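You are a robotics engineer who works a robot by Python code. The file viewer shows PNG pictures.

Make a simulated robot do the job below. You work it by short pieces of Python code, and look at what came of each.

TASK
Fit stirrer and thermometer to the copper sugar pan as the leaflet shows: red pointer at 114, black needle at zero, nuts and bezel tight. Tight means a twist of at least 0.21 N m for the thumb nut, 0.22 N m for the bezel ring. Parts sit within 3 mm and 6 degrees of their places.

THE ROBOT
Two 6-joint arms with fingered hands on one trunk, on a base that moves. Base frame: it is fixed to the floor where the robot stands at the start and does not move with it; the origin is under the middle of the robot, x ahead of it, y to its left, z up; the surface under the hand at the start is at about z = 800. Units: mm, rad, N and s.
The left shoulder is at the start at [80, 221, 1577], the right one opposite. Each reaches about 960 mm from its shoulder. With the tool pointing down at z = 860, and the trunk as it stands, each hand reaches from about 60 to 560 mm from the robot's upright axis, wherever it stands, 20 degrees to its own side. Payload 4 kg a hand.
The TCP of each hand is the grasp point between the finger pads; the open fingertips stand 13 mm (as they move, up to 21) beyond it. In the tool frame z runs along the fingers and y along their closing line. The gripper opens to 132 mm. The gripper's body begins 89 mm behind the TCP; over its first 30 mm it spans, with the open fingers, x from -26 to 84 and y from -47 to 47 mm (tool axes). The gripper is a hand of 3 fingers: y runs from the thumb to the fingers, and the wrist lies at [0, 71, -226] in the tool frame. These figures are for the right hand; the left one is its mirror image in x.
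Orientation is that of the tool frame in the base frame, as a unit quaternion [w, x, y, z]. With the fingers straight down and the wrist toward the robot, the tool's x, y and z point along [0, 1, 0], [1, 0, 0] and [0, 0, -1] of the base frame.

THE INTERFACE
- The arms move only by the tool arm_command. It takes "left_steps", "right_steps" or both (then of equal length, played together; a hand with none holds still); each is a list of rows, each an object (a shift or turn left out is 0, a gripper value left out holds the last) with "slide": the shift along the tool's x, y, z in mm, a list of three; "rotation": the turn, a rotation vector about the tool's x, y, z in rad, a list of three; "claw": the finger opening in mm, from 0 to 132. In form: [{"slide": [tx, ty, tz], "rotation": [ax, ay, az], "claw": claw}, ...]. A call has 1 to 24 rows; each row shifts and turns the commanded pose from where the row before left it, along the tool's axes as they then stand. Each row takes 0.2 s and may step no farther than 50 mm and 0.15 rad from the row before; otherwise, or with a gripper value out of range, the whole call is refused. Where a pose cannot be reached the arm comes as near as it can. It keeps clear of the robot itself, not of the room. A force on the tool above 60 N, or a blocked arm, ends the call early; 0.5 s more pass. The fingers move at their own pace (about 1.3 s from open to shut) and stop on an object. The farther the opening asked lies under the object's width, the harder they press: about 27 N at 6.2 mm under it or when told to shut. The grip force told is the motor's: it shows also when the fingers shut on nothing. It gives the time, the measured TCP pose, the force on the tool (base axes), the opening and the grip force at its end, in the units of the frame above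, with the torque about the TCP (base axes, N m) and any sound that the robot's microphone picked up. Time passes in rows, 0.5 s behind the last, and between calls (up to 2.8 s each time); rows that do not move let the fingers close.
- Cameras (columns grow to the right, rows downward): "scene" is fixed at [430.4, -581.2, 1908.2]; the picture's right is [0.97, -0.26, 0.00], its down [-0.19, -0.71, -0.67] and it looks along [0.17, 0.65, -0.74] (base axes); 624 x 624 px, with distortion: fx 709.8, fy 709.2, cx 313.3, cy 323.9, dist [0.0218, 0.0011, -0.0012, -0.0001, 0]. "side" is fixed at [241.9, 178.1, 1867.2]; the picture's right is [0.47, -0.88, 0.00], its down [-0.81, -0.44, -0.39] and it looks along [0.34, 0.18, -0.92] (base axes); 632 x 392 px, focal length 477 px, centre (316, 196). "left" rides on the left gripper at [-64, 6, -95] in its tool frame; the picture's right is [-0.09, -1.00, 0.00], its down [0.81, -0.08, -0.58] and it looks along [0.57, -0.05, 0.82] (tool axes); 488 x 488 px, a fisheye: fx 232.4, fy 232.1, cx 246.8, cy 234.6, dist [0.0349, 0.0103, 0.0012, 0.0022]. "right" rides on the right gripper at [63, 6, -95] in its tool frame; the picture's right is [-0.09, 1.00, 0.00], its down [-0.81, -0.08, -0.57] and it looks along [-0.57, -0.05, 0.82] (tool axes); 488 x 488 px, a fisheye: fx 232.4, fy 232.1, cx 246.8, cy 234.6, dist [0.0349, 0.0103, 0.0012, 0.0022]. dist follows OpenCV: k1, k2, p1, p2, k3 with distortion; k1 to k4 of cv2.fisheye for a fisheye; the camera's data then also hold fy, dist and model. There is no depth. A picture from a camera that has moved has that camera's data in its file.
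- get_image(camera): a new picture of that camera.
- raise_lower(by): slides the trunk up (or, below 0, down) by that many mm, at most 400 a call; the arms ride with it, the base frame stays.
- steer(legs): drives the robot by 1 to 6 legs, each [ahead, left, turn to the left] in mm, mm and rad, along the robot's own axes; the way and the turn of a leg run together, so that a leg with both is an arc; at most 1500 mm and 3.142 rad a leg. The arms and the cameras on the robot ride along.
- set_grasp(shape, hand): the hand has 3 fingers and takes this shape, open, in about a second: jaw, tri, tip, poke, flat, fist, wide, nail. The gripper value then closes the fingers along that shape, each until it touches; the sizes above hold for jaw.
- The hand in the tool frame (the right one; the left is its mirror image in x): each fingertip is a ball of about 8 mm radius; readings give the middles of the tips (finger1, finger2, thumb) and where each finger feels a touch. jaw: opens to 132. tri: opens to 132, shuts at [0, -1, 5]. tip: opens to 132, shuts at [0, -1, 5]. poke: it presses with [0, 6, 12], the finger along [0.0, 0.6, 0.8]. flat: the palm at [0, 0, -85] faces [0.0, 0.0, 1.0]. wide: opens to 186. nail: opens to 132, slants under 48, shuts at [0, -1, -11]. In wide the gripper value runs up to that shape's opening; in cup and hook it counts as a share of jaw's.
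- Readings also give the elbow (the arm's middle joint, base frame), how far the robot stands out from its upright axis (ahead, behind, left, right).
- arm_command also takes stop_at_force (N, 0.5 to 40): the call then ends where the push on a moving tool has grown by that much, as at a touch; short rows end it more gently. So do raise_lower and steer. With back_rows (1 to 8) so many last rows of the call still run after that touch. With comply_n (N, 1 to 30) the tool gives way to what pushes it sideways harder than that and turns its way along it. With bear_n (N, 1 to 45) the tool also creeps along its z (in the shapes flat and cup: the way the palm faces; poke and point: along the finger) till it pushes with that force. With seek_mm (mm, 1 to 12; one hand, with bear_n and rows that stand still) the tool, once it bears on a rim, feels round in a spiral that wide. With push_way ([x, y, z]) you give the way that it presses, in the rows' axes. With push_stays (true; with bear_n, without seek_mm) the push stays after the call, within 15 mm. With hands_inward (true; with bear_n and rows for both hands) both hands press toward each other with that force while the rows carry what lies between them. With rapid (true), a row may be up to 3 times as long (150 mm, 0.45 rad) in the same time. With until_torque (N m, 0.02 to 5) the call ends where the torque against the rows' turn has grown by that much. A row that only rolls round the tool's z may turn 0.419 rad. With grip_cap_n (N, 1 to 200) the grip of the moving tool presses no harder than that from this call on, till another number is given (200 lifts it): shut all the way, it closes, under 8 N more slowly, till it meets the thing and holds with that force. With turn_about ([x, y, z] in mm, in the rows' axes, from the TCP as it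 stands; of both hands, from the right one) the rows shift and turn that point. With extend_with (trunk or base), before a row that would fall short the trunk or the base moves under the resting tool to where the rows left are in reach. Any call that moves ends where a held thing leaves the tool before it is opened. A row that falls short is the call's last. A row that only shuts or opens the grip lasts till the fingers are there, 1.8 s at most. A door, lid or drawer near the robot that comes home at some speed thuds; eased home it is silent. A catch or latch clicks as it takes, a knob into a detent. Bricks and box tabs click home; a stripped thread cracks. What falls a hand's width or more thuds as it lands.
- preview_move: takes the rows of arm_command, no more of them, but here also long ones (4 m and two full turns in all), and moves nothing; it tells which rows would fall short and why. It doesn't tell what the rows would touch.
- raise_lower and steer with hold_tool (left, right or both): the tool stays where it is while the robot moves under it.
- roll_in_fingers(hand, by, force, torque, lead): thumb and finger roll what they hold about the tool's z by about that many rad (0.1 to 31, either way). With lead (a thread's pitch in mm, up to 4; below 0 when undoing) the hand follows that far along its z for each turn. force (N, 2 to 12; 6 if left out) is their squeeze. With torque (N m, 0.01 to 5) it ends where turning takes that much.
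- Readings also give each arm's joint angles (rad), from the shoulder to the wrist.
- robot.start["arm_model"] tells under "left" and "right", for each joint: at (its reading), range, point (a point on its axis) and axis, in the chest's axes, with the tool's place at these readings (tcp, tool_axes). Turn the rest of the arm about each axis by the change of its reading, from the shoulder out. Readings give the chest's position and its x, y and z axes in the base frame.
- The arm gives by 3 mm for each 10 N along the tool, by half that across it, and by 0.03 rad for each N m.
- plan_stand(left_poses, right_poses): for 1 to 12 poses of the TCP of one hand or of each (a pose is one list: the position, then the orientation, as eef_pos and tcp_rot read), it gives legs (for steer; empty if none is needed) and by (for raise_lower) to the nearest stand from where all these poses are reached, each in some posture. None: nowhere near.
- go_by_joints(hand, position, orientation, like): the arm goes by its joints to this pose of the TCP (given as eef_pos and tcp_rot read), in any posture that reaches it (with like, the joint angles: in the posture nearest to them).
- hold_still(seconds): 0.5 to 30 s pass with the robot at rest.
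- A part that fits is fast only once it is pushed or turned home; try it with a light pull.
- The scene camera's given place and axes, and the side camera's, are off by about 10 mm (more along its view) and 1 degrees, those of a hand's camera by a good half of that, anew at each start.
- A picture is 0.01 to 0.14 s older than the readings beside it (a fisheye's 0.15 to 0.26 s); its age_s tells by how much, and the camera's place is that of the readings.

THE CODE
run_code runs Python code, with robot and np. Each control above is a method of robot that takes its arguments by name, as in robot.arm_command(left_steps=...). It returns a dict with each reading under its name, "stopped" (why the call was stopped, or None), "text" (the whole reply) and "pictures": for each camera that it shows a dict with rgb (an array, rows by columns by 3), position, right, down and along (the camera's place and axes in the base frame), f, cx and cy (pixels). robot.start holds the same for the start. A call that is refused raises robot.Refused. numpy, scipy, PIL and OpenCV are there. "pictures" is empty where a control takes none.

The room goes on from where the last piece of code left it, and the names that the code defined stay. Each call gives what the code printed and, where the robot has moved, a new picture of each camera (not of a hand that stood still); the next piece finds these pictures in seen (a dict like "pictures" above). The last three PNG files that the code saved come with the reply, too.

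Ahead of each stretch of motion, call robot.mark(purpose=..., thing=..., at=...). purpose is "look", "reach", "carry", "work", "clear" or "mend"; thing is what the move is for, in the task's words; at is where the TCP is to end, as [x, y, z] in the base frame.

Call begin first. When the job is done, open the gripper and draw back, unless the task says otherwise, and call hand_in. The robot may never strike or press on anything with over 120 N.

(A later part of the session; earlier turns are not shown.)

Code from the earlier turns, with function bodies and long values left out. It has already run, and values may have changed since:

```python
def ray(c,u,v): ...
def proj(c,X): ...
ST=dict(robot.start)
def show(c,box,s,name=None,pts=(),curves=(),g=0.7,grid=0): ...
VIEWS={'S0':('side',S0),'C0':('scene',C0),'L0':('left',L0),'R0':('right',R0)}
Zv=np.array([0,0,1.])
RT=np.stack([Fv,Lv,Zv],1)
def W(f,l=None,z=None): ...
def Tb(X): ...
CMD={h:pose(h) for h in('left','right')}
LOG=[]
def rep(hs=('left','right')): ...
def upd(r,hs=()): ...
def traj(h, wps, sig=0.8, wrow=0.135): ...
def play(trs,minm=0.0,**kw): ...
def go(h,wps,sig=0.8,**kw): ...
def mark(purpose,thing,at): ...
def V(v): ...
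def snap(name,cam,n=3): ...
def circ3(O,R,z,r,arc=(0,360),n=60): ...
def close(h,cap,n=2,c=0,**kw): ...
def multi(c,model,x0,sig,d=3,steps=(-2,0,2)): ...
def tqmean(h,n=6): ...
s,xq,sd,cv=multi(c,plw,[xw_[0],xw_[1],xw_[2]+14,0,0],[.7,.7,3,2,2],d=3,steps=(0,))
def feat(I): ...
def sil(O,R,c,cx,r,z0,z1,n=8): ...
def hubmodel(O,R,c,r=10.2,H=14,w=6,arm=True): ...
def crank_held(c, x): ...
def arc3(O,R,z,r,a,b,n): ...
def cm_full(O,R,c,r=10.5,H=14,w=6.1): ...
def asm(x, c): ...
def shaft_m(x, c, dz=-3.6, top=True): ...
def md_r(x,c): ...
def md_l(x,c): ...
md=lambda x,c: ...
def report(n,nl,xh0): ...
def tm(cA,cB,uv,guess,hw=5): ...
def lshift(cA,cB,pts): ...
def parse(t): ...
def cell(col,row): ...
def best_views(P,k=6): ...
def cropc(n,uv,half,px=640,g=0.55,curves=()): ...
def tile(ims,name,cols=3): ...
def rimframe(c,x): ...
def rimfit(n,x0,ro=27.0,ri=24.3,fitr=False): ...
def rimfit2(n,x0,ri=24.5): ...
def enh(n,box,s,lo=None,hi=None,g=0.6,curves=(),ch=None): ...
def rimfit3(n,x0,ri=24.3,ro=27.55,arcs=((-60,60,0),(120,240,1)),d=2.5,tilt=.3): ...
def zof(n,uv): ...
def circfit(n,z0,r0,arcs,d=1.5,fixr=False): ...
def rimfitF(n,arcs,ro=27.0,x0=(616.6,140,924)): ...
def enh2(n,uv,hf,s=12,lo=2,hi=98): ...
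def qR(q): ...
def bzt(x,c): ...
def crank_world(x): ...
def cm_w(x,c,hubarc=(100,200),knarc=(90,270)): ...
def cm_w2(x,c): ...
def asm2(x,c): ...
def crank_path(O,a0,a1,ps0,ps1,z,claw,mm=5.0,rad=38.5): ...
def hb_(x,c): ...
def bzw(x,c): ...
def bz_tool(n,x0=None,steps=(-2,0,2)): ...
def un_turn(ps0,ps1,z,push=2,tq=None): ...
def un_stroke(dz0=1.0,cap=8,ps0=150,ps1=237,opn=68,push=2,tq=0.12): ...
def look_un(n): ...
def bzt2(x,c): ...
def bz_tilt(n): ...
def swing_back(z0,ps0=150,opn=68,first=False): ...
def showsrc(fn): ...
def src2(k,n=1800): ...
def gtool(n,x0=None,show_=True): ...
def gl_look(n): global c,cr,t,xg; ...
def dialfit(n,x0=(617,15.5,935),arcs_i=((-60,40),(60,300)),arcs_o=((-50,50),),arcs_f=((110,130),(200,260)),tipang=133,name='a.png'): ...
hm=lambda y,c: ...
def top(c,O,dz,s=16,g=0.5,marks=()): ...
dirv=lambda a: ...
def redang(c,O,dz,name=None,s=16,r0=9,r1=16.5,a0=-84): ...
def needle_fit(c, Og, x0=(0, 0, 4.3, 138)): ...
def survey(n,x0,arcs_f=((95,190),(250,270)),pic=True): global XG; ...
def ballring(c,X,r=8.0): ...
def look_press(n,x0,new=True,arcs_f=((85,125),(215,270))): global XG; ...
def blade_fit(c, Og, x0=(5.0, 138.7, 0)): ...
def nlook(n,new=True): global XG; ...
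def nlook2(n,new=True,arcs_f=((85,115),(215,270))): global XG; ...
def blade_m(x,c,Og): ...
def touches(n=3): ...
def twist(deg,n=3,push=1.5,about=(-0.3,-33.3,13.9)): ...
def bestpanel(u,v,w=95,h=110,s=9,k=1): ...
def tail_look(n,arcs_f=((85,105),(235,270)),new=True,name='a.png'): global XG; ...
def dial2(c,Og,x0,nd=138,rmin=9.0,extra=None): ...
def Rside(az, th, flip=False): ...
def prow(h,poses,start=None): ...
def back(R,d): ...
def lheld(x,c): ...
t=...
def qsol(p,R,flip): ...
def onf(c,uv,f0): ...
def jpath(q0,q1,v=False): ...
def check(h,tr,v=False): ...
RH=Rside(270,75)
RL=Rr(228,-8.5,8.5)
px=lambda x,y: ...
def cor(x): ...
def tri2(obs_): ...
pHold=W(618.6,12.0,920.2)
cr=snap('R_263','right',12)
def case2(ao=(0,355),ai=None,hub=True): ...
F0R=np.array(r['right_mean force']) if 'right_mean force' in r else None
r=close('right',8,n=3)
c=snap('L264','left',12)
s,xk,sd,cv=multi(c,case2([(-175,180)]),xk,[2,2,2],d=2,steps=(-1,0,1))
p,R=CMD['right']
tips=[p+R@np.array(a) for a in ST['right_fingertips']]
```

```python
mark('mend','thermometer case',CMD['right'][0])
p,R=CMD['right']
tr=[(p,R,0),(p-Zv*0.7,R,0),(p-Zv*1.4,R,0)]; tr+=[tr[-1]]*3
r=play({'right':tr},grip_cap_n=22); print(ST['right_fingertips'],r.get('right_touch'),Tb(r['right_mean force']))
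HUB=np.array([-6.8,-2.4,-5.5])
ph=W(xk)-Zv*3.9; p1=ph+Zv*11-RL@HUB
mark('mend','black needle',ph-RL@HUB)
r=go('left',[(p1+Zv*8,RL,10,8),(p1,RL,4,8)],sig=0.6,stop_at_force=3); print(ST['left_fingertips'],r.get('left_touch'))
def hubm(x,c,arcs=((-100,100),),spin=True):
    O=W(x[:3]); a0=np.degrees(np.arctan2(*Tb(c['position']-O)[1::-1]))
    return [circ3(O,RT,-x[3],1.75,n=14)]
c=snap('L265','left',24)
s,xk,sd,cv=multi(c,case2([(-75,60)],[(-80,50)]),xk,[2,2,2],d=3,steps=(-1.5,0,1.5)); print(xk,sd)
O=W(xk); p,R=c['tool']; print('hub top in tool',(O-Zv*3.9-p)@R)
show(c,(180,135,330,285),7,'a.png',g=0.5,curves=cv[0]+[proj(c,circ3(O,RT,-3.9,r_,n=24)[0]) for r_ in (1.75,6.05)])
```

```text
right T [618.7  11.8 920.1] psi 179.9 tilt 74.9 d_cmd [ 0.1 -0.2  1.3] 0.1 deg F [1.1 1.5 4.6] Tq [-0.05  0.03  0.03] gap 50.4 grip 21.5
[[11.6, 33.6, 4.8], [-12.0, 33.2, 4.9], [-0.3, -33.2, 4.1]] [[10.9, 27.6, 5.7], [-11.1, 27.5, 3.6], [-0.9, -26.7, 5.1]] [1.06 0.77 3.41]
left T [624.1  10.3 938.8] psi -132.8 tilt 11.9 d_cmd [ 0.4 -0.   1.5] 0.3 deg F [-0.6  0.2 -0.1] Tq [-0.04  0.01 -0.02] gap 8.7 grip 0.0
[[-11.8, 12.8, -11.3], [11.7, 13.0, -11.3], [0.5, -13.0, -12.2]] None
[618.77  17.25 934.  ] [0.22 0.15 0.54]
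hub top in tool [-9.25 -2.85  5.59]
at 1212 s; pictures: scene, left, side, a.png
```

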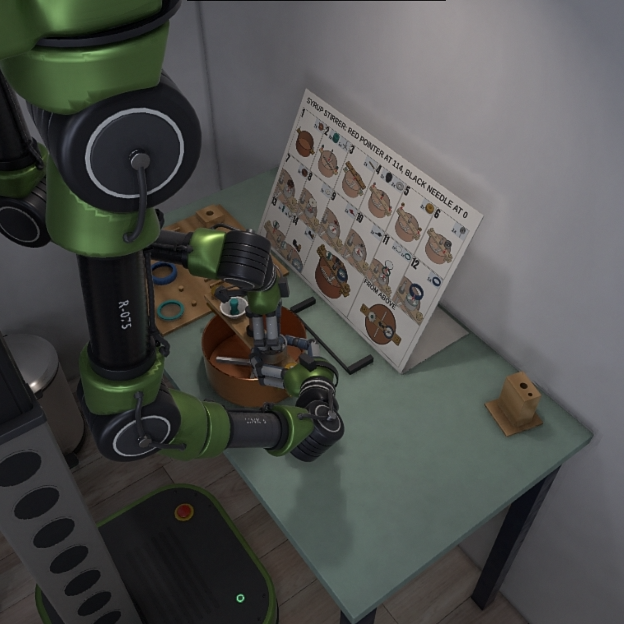

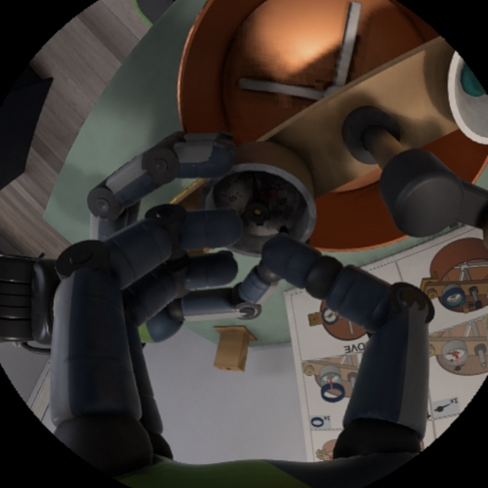

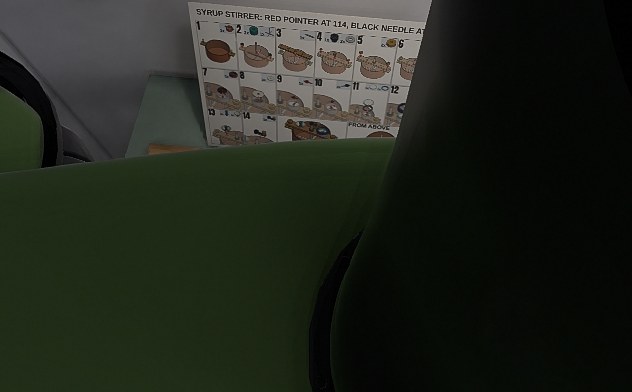

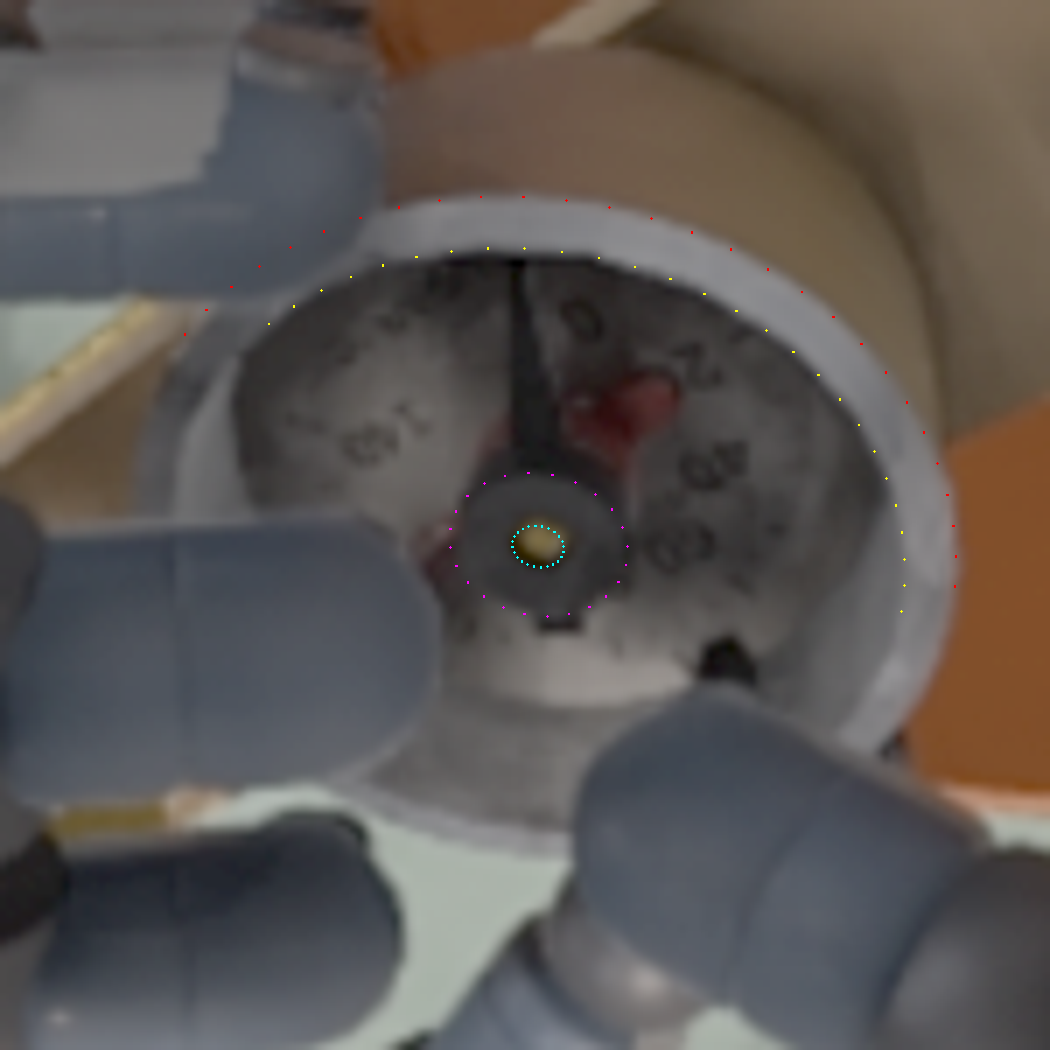

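```python
AO=[(-110,20),(70,86),(168,195)]; AI=[(-105,85)]
def nlk(n,new=True,ao=None,ai=None,box=(185,140,335,290)):
    global c,xk,t,O
    if new: c=snap('L%d'%n,'left',24)
    else: c=V('L%d'%n)
    s,xk,sd,cv=multi(c,case2(ao or AO,ai or AI),xk,[2,2,2],d=3,steps=(-1.5,0,1.5))
    O=W(xk); p,R=c['tool']; t=(O-Zv*3.9-p)@R; print(n,'rim',xk.round(2),sd.round(2),'hub top in tool',t.round(2),'to go',Tb(R@(t-HUB)).round(2))
    u,v=proj(c,(O-Zv*6)[None])[0]
    tile([show(c,box,6.4,g=0.5,curves=[a[::2] for a in cv[0]]),show(c,(u-30,v-36,u+30,v+24),16,g=0.4,curves=[proj(c,circ3(O,RT,-3.9,r_,n=24)[0]) for r_ in (1.75,6.05)])],'a.png',2); return t
nlk(265,False)
p,R=CMD['left']; p1=p+R@(t-HUB)+Zv*4.0
r=go('left',[(p1,R,2,8)],sig=0.4,stop_at_force=2.5); print(ST['left_fingertips'],r.get('left_touch'))
nlk(266)
```

```text
265 rim [618.94  17.14 933.48] [0.1  0.07 0.19] hub top in tool [-9.13 -2.97  6.12] to go [ -1.22  -0.48 -11.79]
left T [621.1  10.  929.4] psi -132.8 tilt 11.9 d_cmd [-1.4  0.2 -0.2] 0.3 deg F [-0.2  0.7  0.5] Tq [0.01 0.02 0.02] gap 8.7 grip 0.0
[[-11.8, 12.8, -11.3], [11.7, 13.0, -11.3], [0.5, -13.0, -12.2]] None
266 rim [618.65  17.45 932.35] [0.1  0.08 0.19] hub top in tool [-7.97 -3.18 -0.55] to go [-0.29  0.31 -5.13]
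at 1213 s; pictures: scene, left, side, a.png
```

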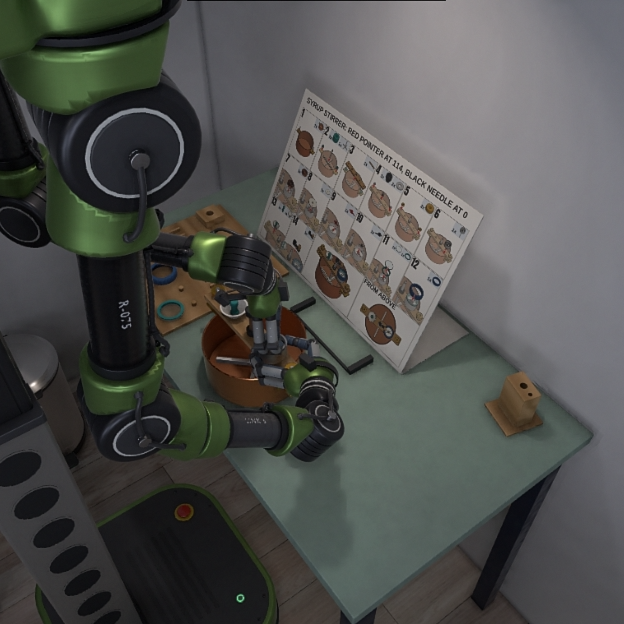

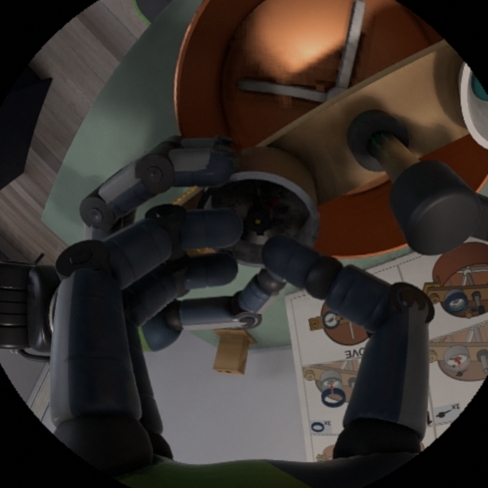

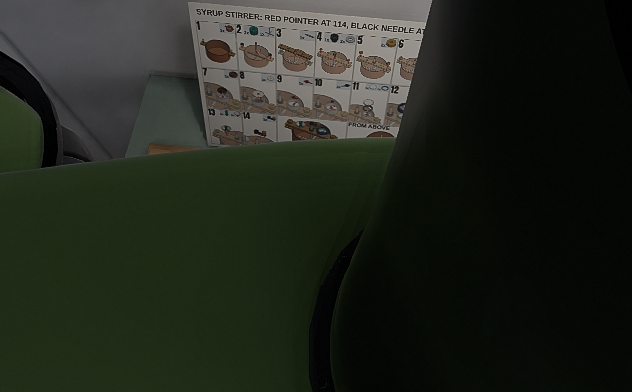

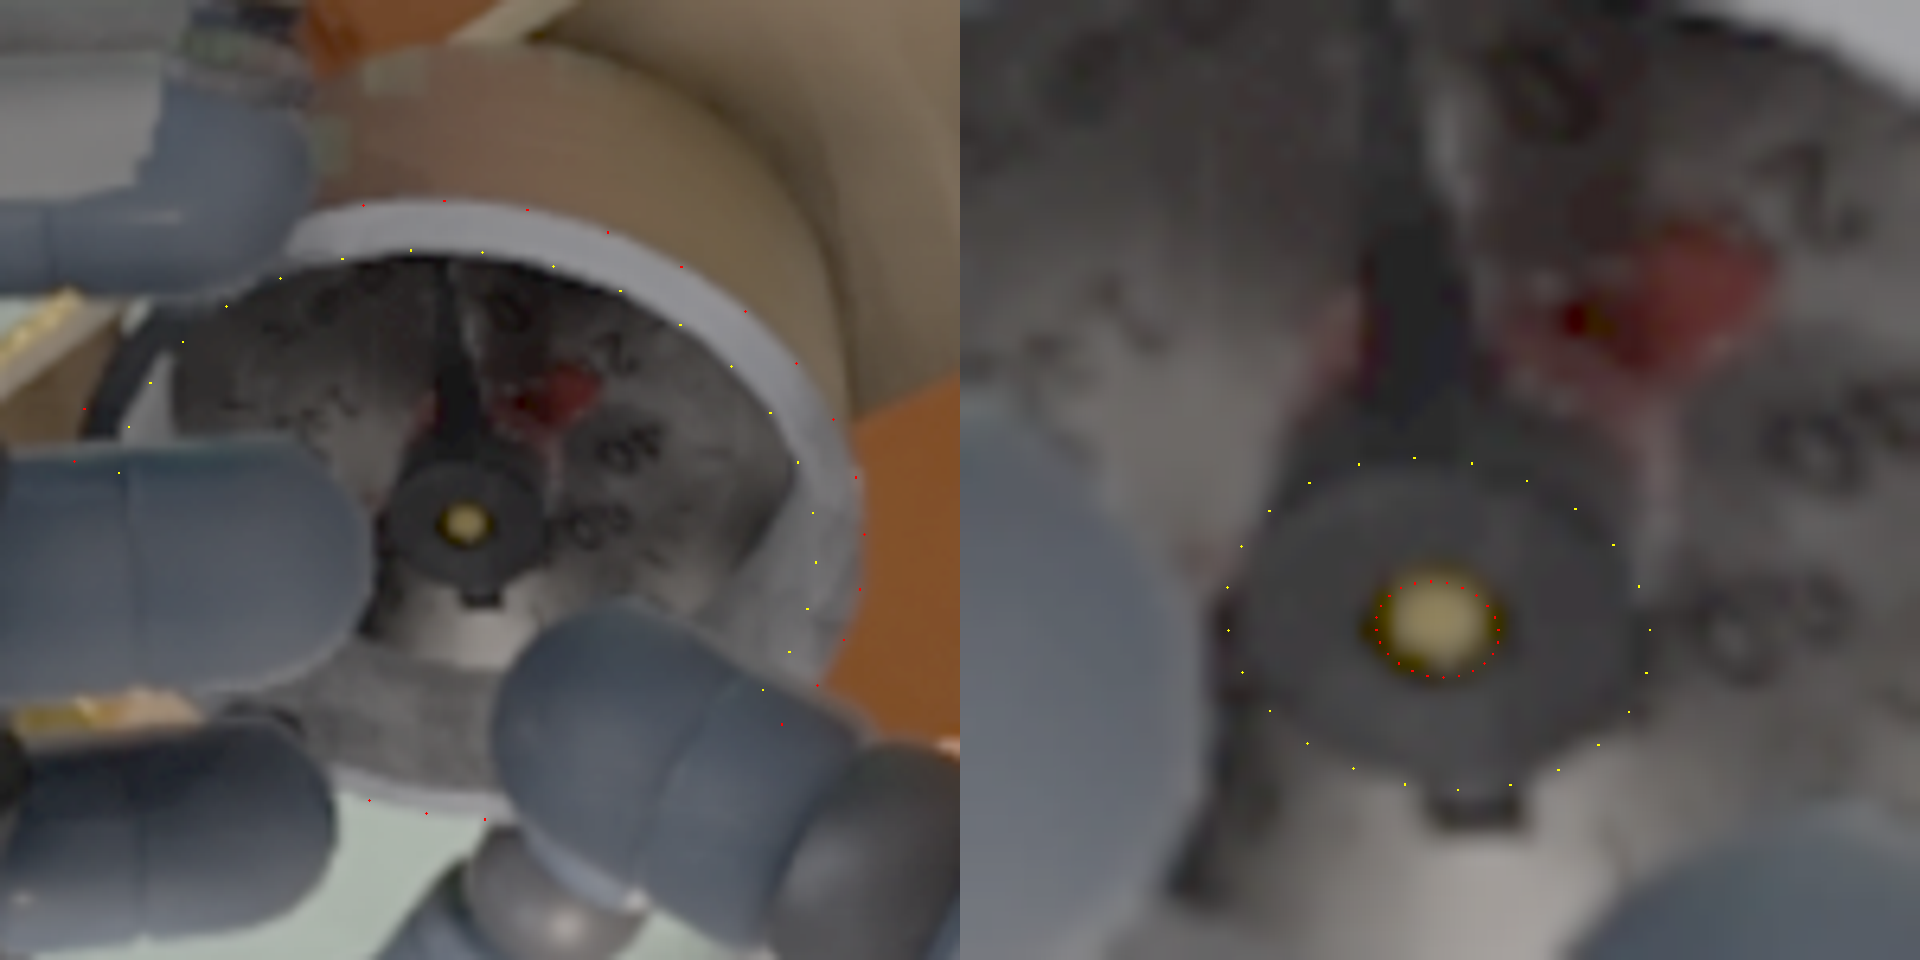

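```python
rep(); print(Tb(CMD['left'][0]).round(1),t.round(2),list(VIEWS)[-3:])
AO=[(-92,20),(68,80),(168,195)]; AI=[(-90,76)]
if list(VIEWS)[-1]=='L266':
    p,R=CMD['left']; p1=p+R@(t-HUB)+Zv*0.6
    r=go('left',[(p1,R,1.2,8)],sig=0.3,stop_at_force=2.5); print(ST['left_fingertips'],r.get('left_touch'))
    nlk(267)
```

```text
left T [621.1  10.  929.4] psi -132.8 tilt 11.9 d_cmd [-1.4  0.2 -0.2] 0.3 deg F [-0.2  0.7  0.5] Tq [0.01 0.02 0.02] gap 8.7 grip 0.0
right T [618.6  11.7 920.1] psi 179.9 tilt 74.9 d_cmd [ 0.  -0.3  1.3] 0.1 deg F [1.1 0.9 4.1] Tq [-0.02  0.03  0.03] gap 50.4 grip 21.8
[622.4   9.8 929.6] [-7.97 -3.18 -0.55] ['L264', 'L265', 'L266']
left T [619.6   9.9 924.8] psi -132.8 tilt 11.9 d_cmd [-2.5 -0.2 -0.2] 0.3 deg F [ 0.3 -0.2 -0.9] Tq [-0.02  0.01  0.02] gap 8.7 grip 0.0
[[-11.8, 12.8, -11.3], [11.7, 13.0, -11.3], [0.5, -13.0, -12.2]] None
267 rim [619.11  17.46 932.05] [0.12 0.08 0.21] hub top in tool [-6.6  -2.85 -4.62] to go [ 0.46  0.01 -0.9 ]
at 1214 s; pictures: scene, left, side, a.png
```

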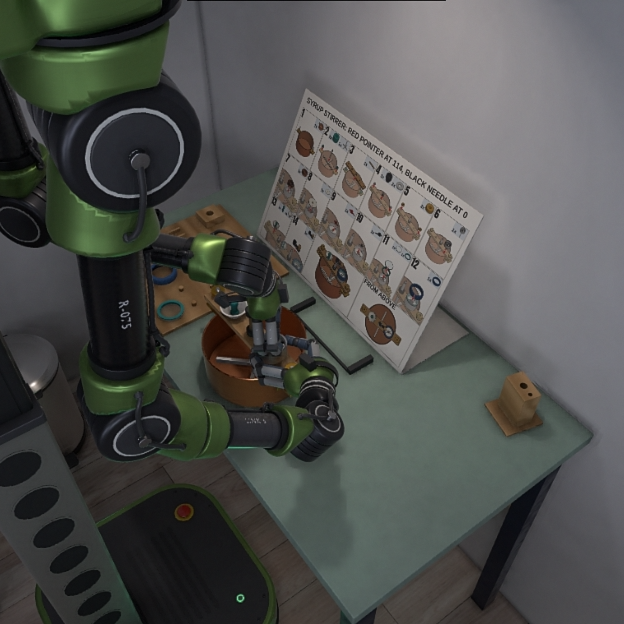

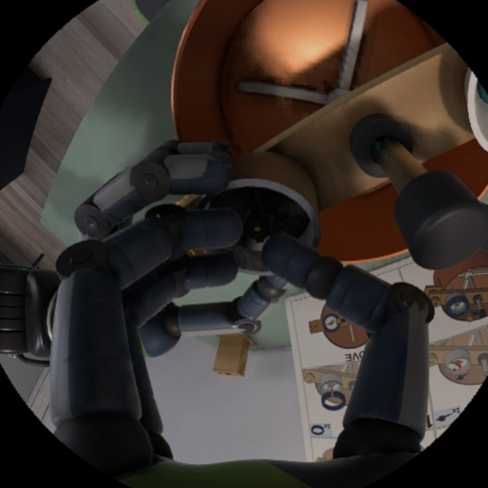

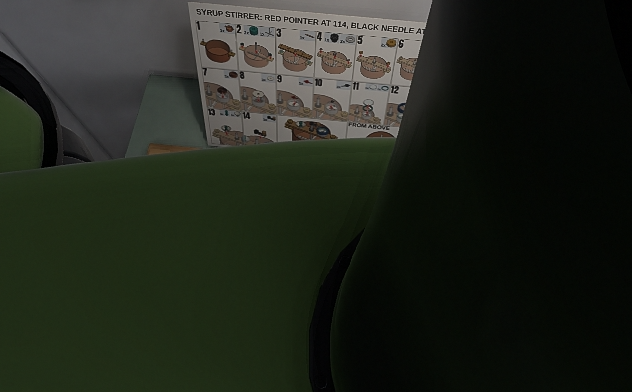

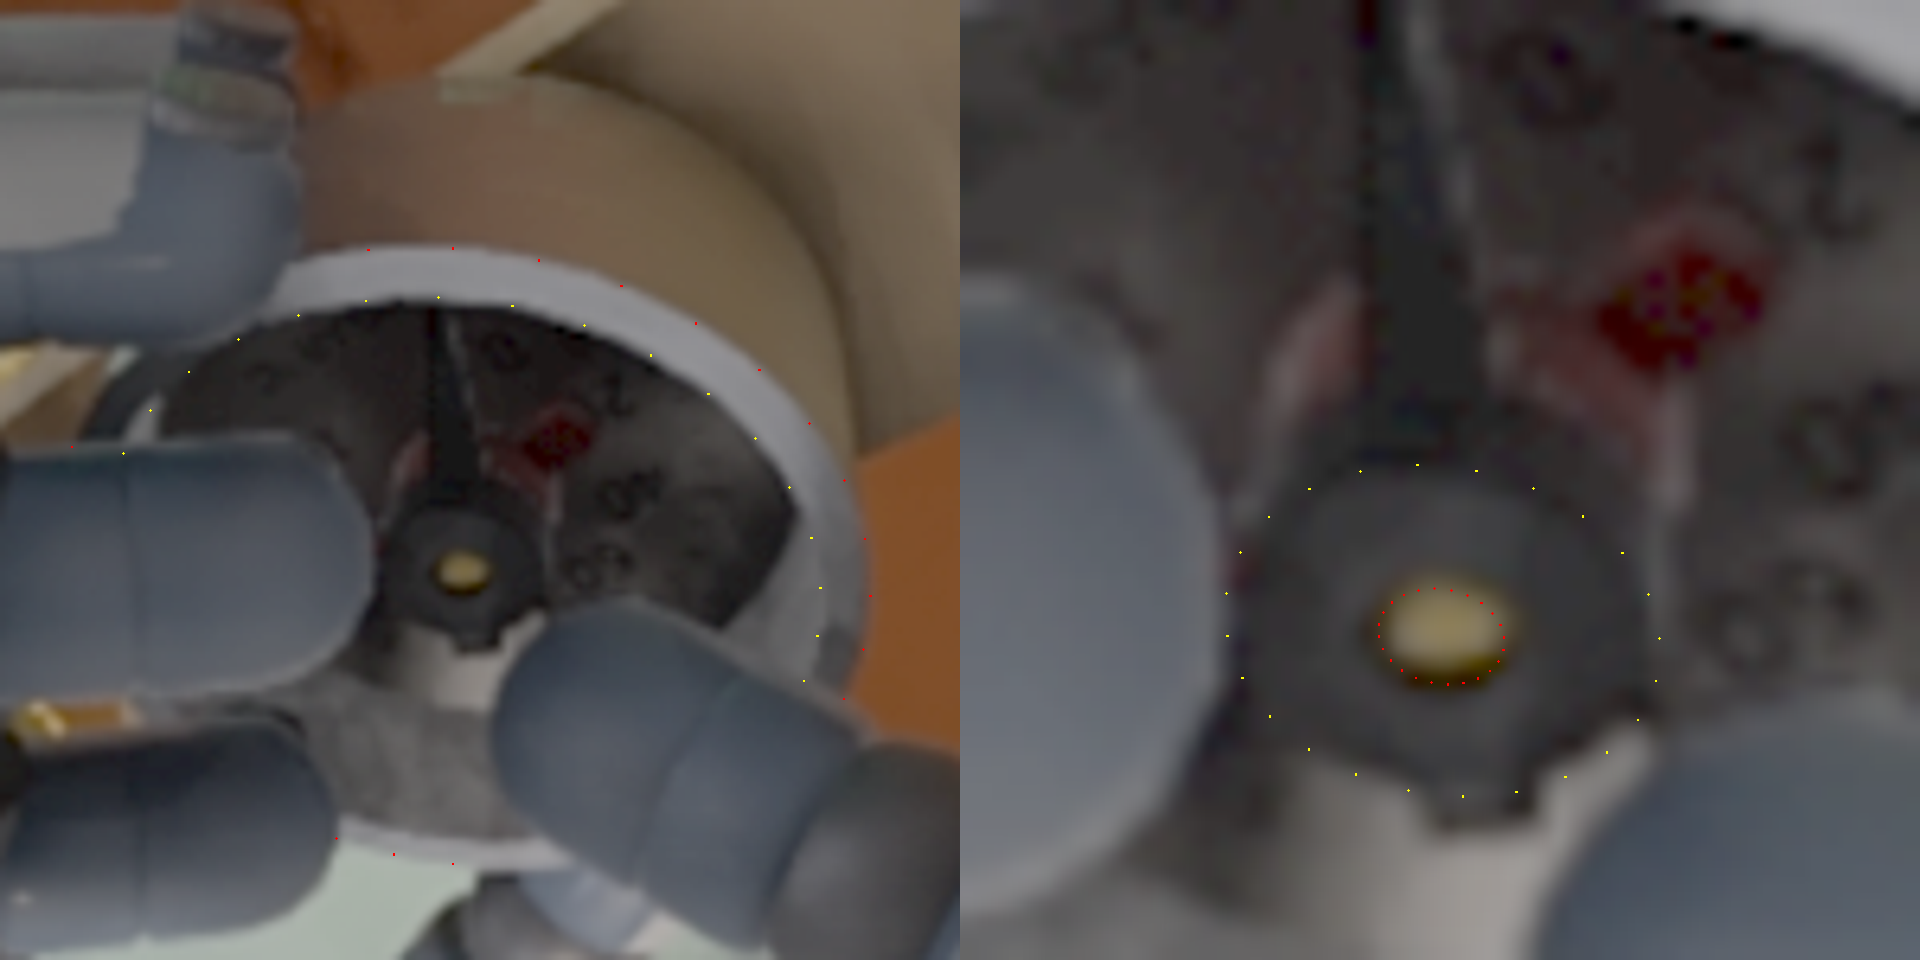

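```python
for n,uv in (('L107',(254.6,231.4)),('L117',(254,230))):
    c_=V(n); p,R=c_['tool']; o=(c_['position']-p)@R; d=ray(c_,*uv)@R
    print(n,[(o+d*(z-o[2])/d[2]).round(2) for z in (-6,-7)])
HUB=np.array([-6.8,-2.0,-6.5])
p,R=CMD['left']; p1=p+R@(t-HUB)
r=go('left',[(p1,R,0.6,8)],sig=0.3,stop_at_force=2.5); print(ST['left_fingertips'],r.get('left_touch'))
nlk(268)
```

```text
L107 [array([-6.37, -1.94, -6.  ]), array([-7.04, -1.84, -7.  ])]
L117 [array([-7.08, -1.6 , -6.  ]), array([-7.74, -1.5 , -7.  ])]
STOPPED: stopped in row 4 (left hand): the force on the tool changed by as much as was asked; the commanded pose now lies on the row's line, as far along as the tool got
left T [619.6  10.3 924.5] psi -132.8 tilt 11.9 d_cmd [0. 0. 0.] 0.0 deg F [-0.1 -0.5  2.8] Tq [-0.01  0.04  0.03] gap 8.7 grip 0.1
[[-11.8, 12.8, -11.3], [11.7, 13.0, -11.3], [0.5, -13.0, -12.2]] [[-12.5, 21.6, -4.7], None, [0.4, -25.3, -10.8]]
268 rim [616.52  17.54 933.63] [0.12 0.08 0.21] hub top in tool [-6.22 -2.41 -6.63] to go [ 0.7  -0.05  0.15]
at 1216 s; pictures: scene, side, a.png
```

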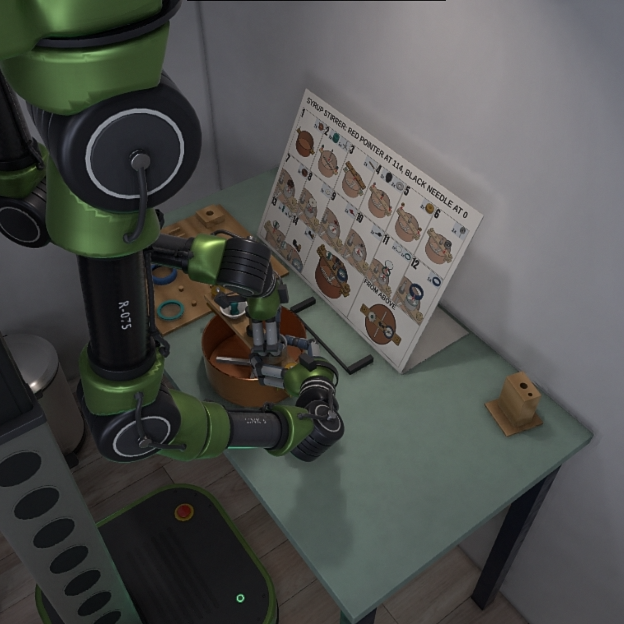

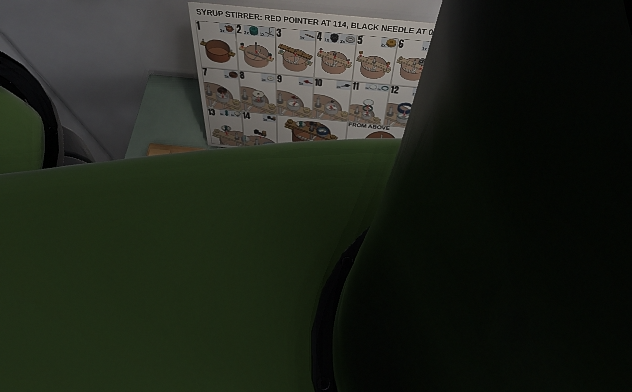

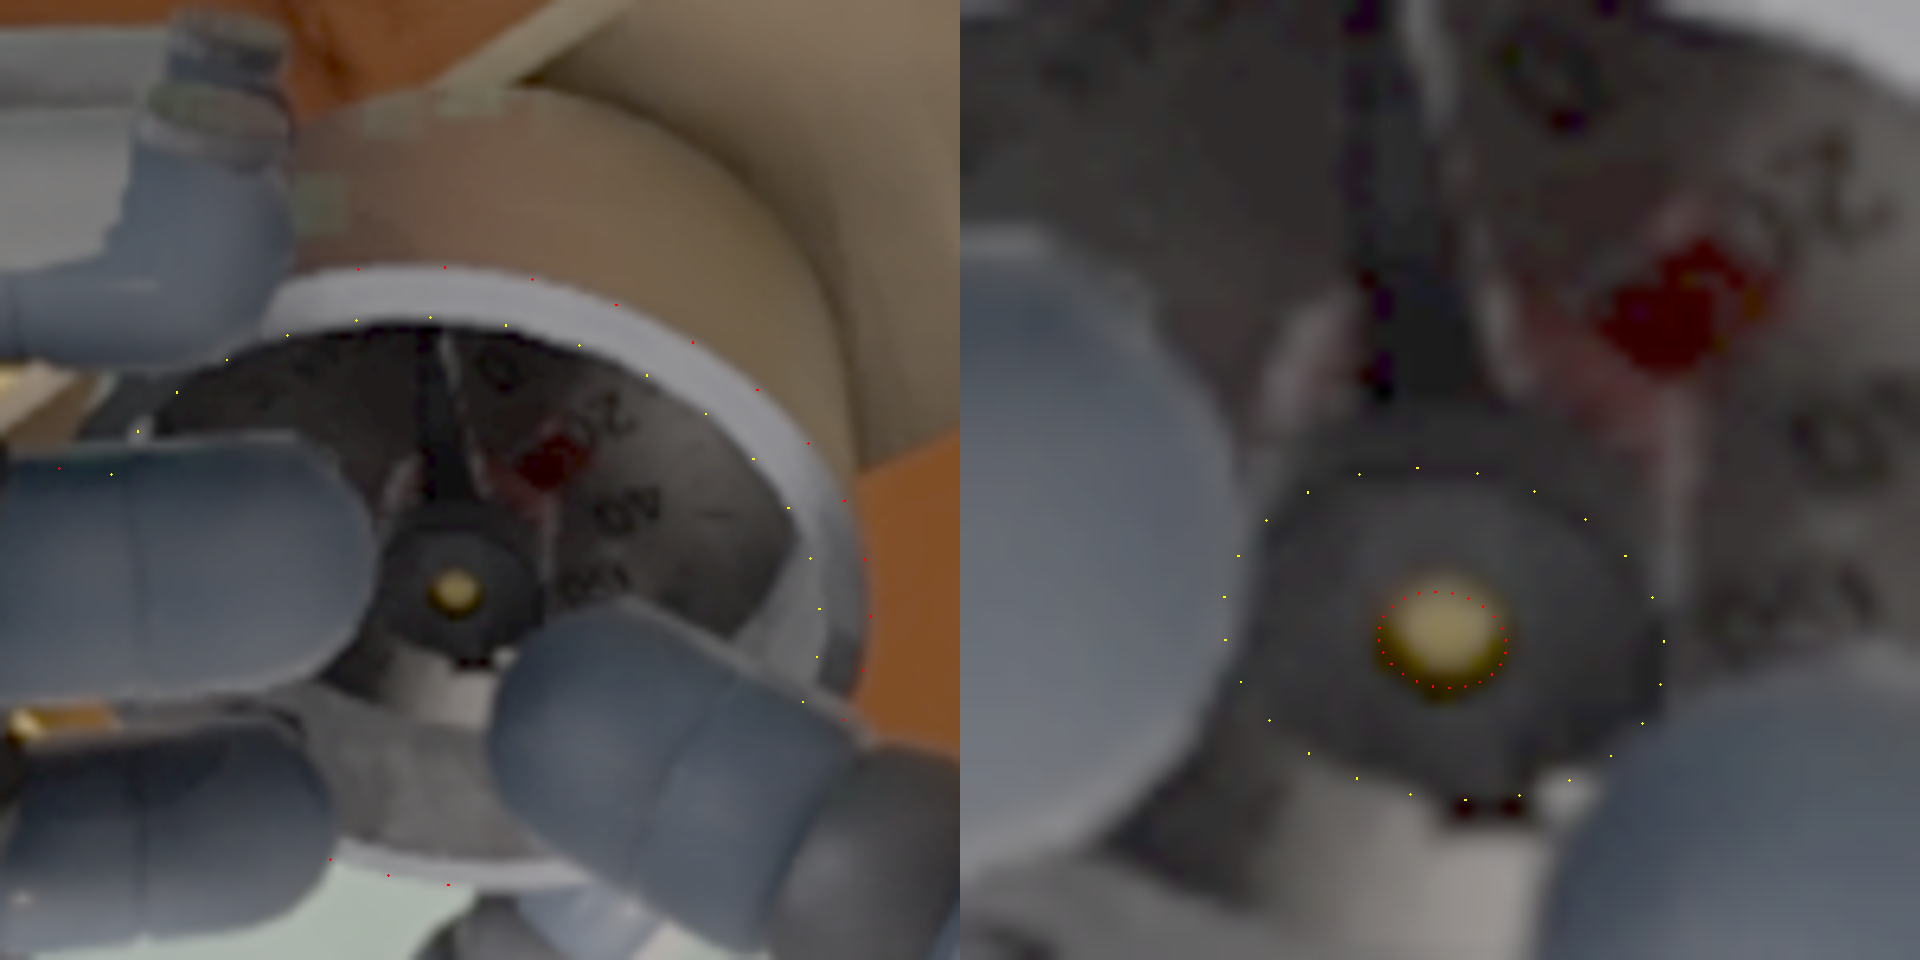

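```python
p,R=CMD['left']
tr=traj('left',[(p+Zv*1.3+R[:,1]*(-0.2)+R[:,0]*0.3,R,0.6,8)],0.3); tr+=[tr[-1]]*2
r=play({'left':tr}); print(ST['left_fingertips'],r.get('left_touch'),Tb(r['left_mean force']))
nlk(269)
```

```text
left T [621.8  11.1 925.2] psi -132.8 tilt 11.9 d_cmd [ 1.9  0.8 -0.6] 0.1 deg F [-0.8 -0.1  0.9] Tq [ 0.03 -0.04  0.03] gap 9.0 grip 0.0
[[-11.8, 12.7, -11.7], [11.7, 13.0, -11.3], [-0.3, -14.0, -12.4]] [None, None, [0.4, -24.9, -10.3]] [-0.54 -0.35  0.89]
269 rim [616.1   17.73 934.31] [0.12 0.08 0.21] hub top in tool [-7.05 -2.15 -6.07] to go [-0.08  0.18 -0.48]
at 1217 s; pictures: scene, side, a.png
```

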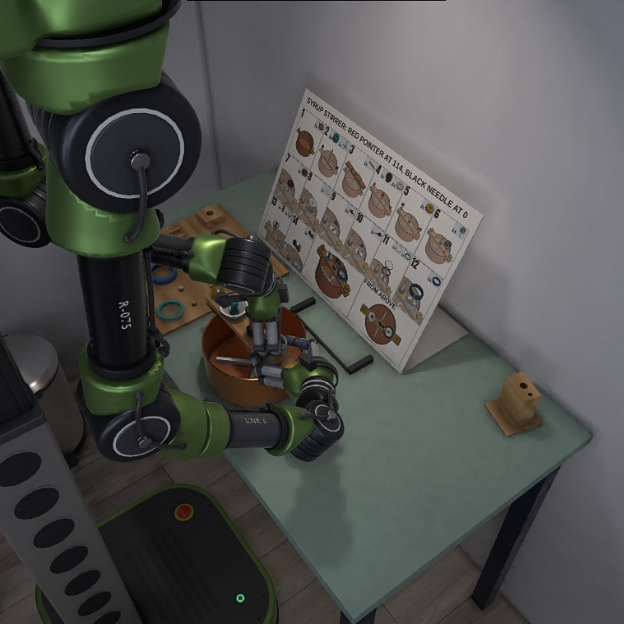

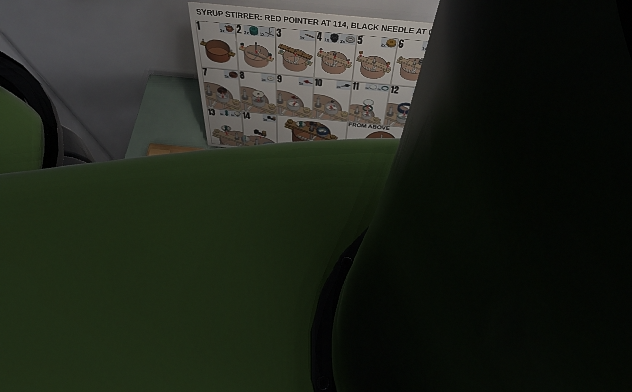

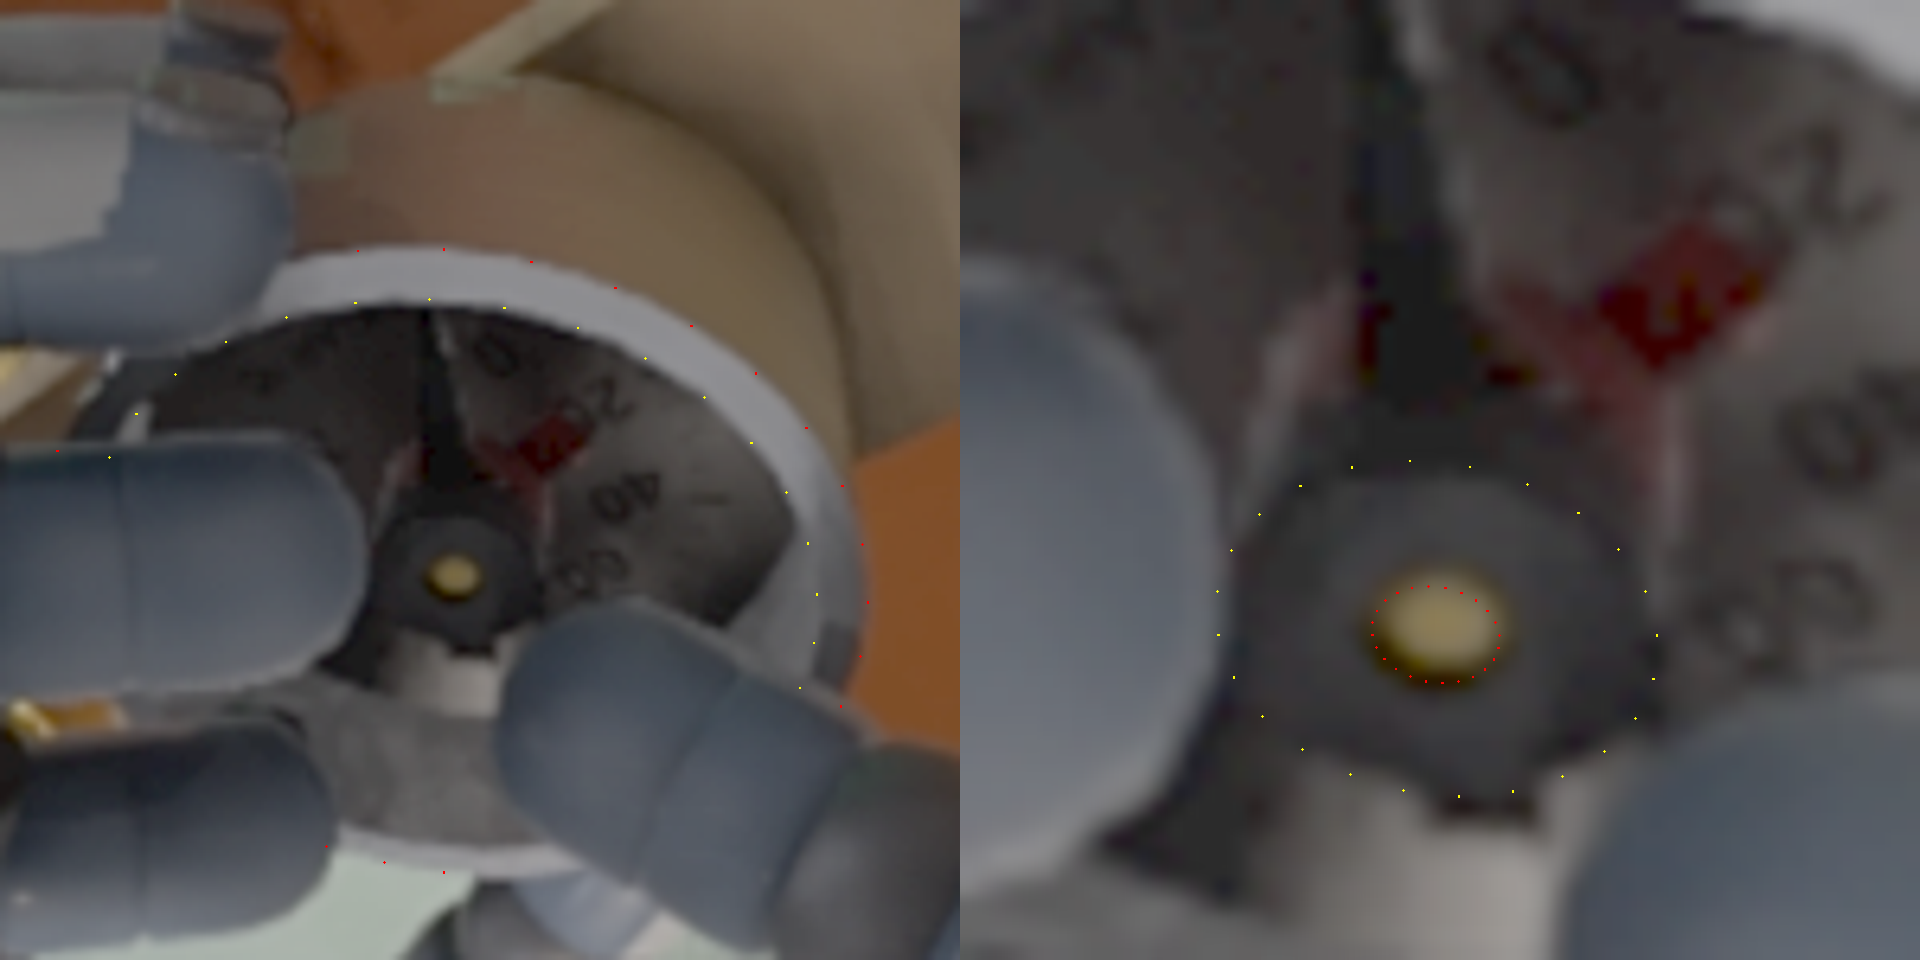

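```python
r=close('left',6,n=3); print(Tb(r['left_mean force']))
nlk(270)
```

```text
left T [623.3  12.  925.8] psi -132.8 tilt 11.9 d_cmd [ 3.3  1.7 -0. ] 0.0 deg F [ 3.   2.6 -1.4] Tq [-0.06 -0.03  0.  ] gap 0.0 grip 6.0
[[-11.8, 5.2, -12.4], [12.1, 4.2, -11.7], [0.1, -7.4, -12.5]] [None, None, [-5.1, -5.3, -2.1]]
[1.29 1.09 0.15]
270 rim [614.32  16.86 936.08] [0.14 0.1  0.26] hub top in tool [-7.54 -0.06 -7.65] to go [-1.86 -0.69  1.29]
at 1218 s; pictures: scene, left, side, a.png
```

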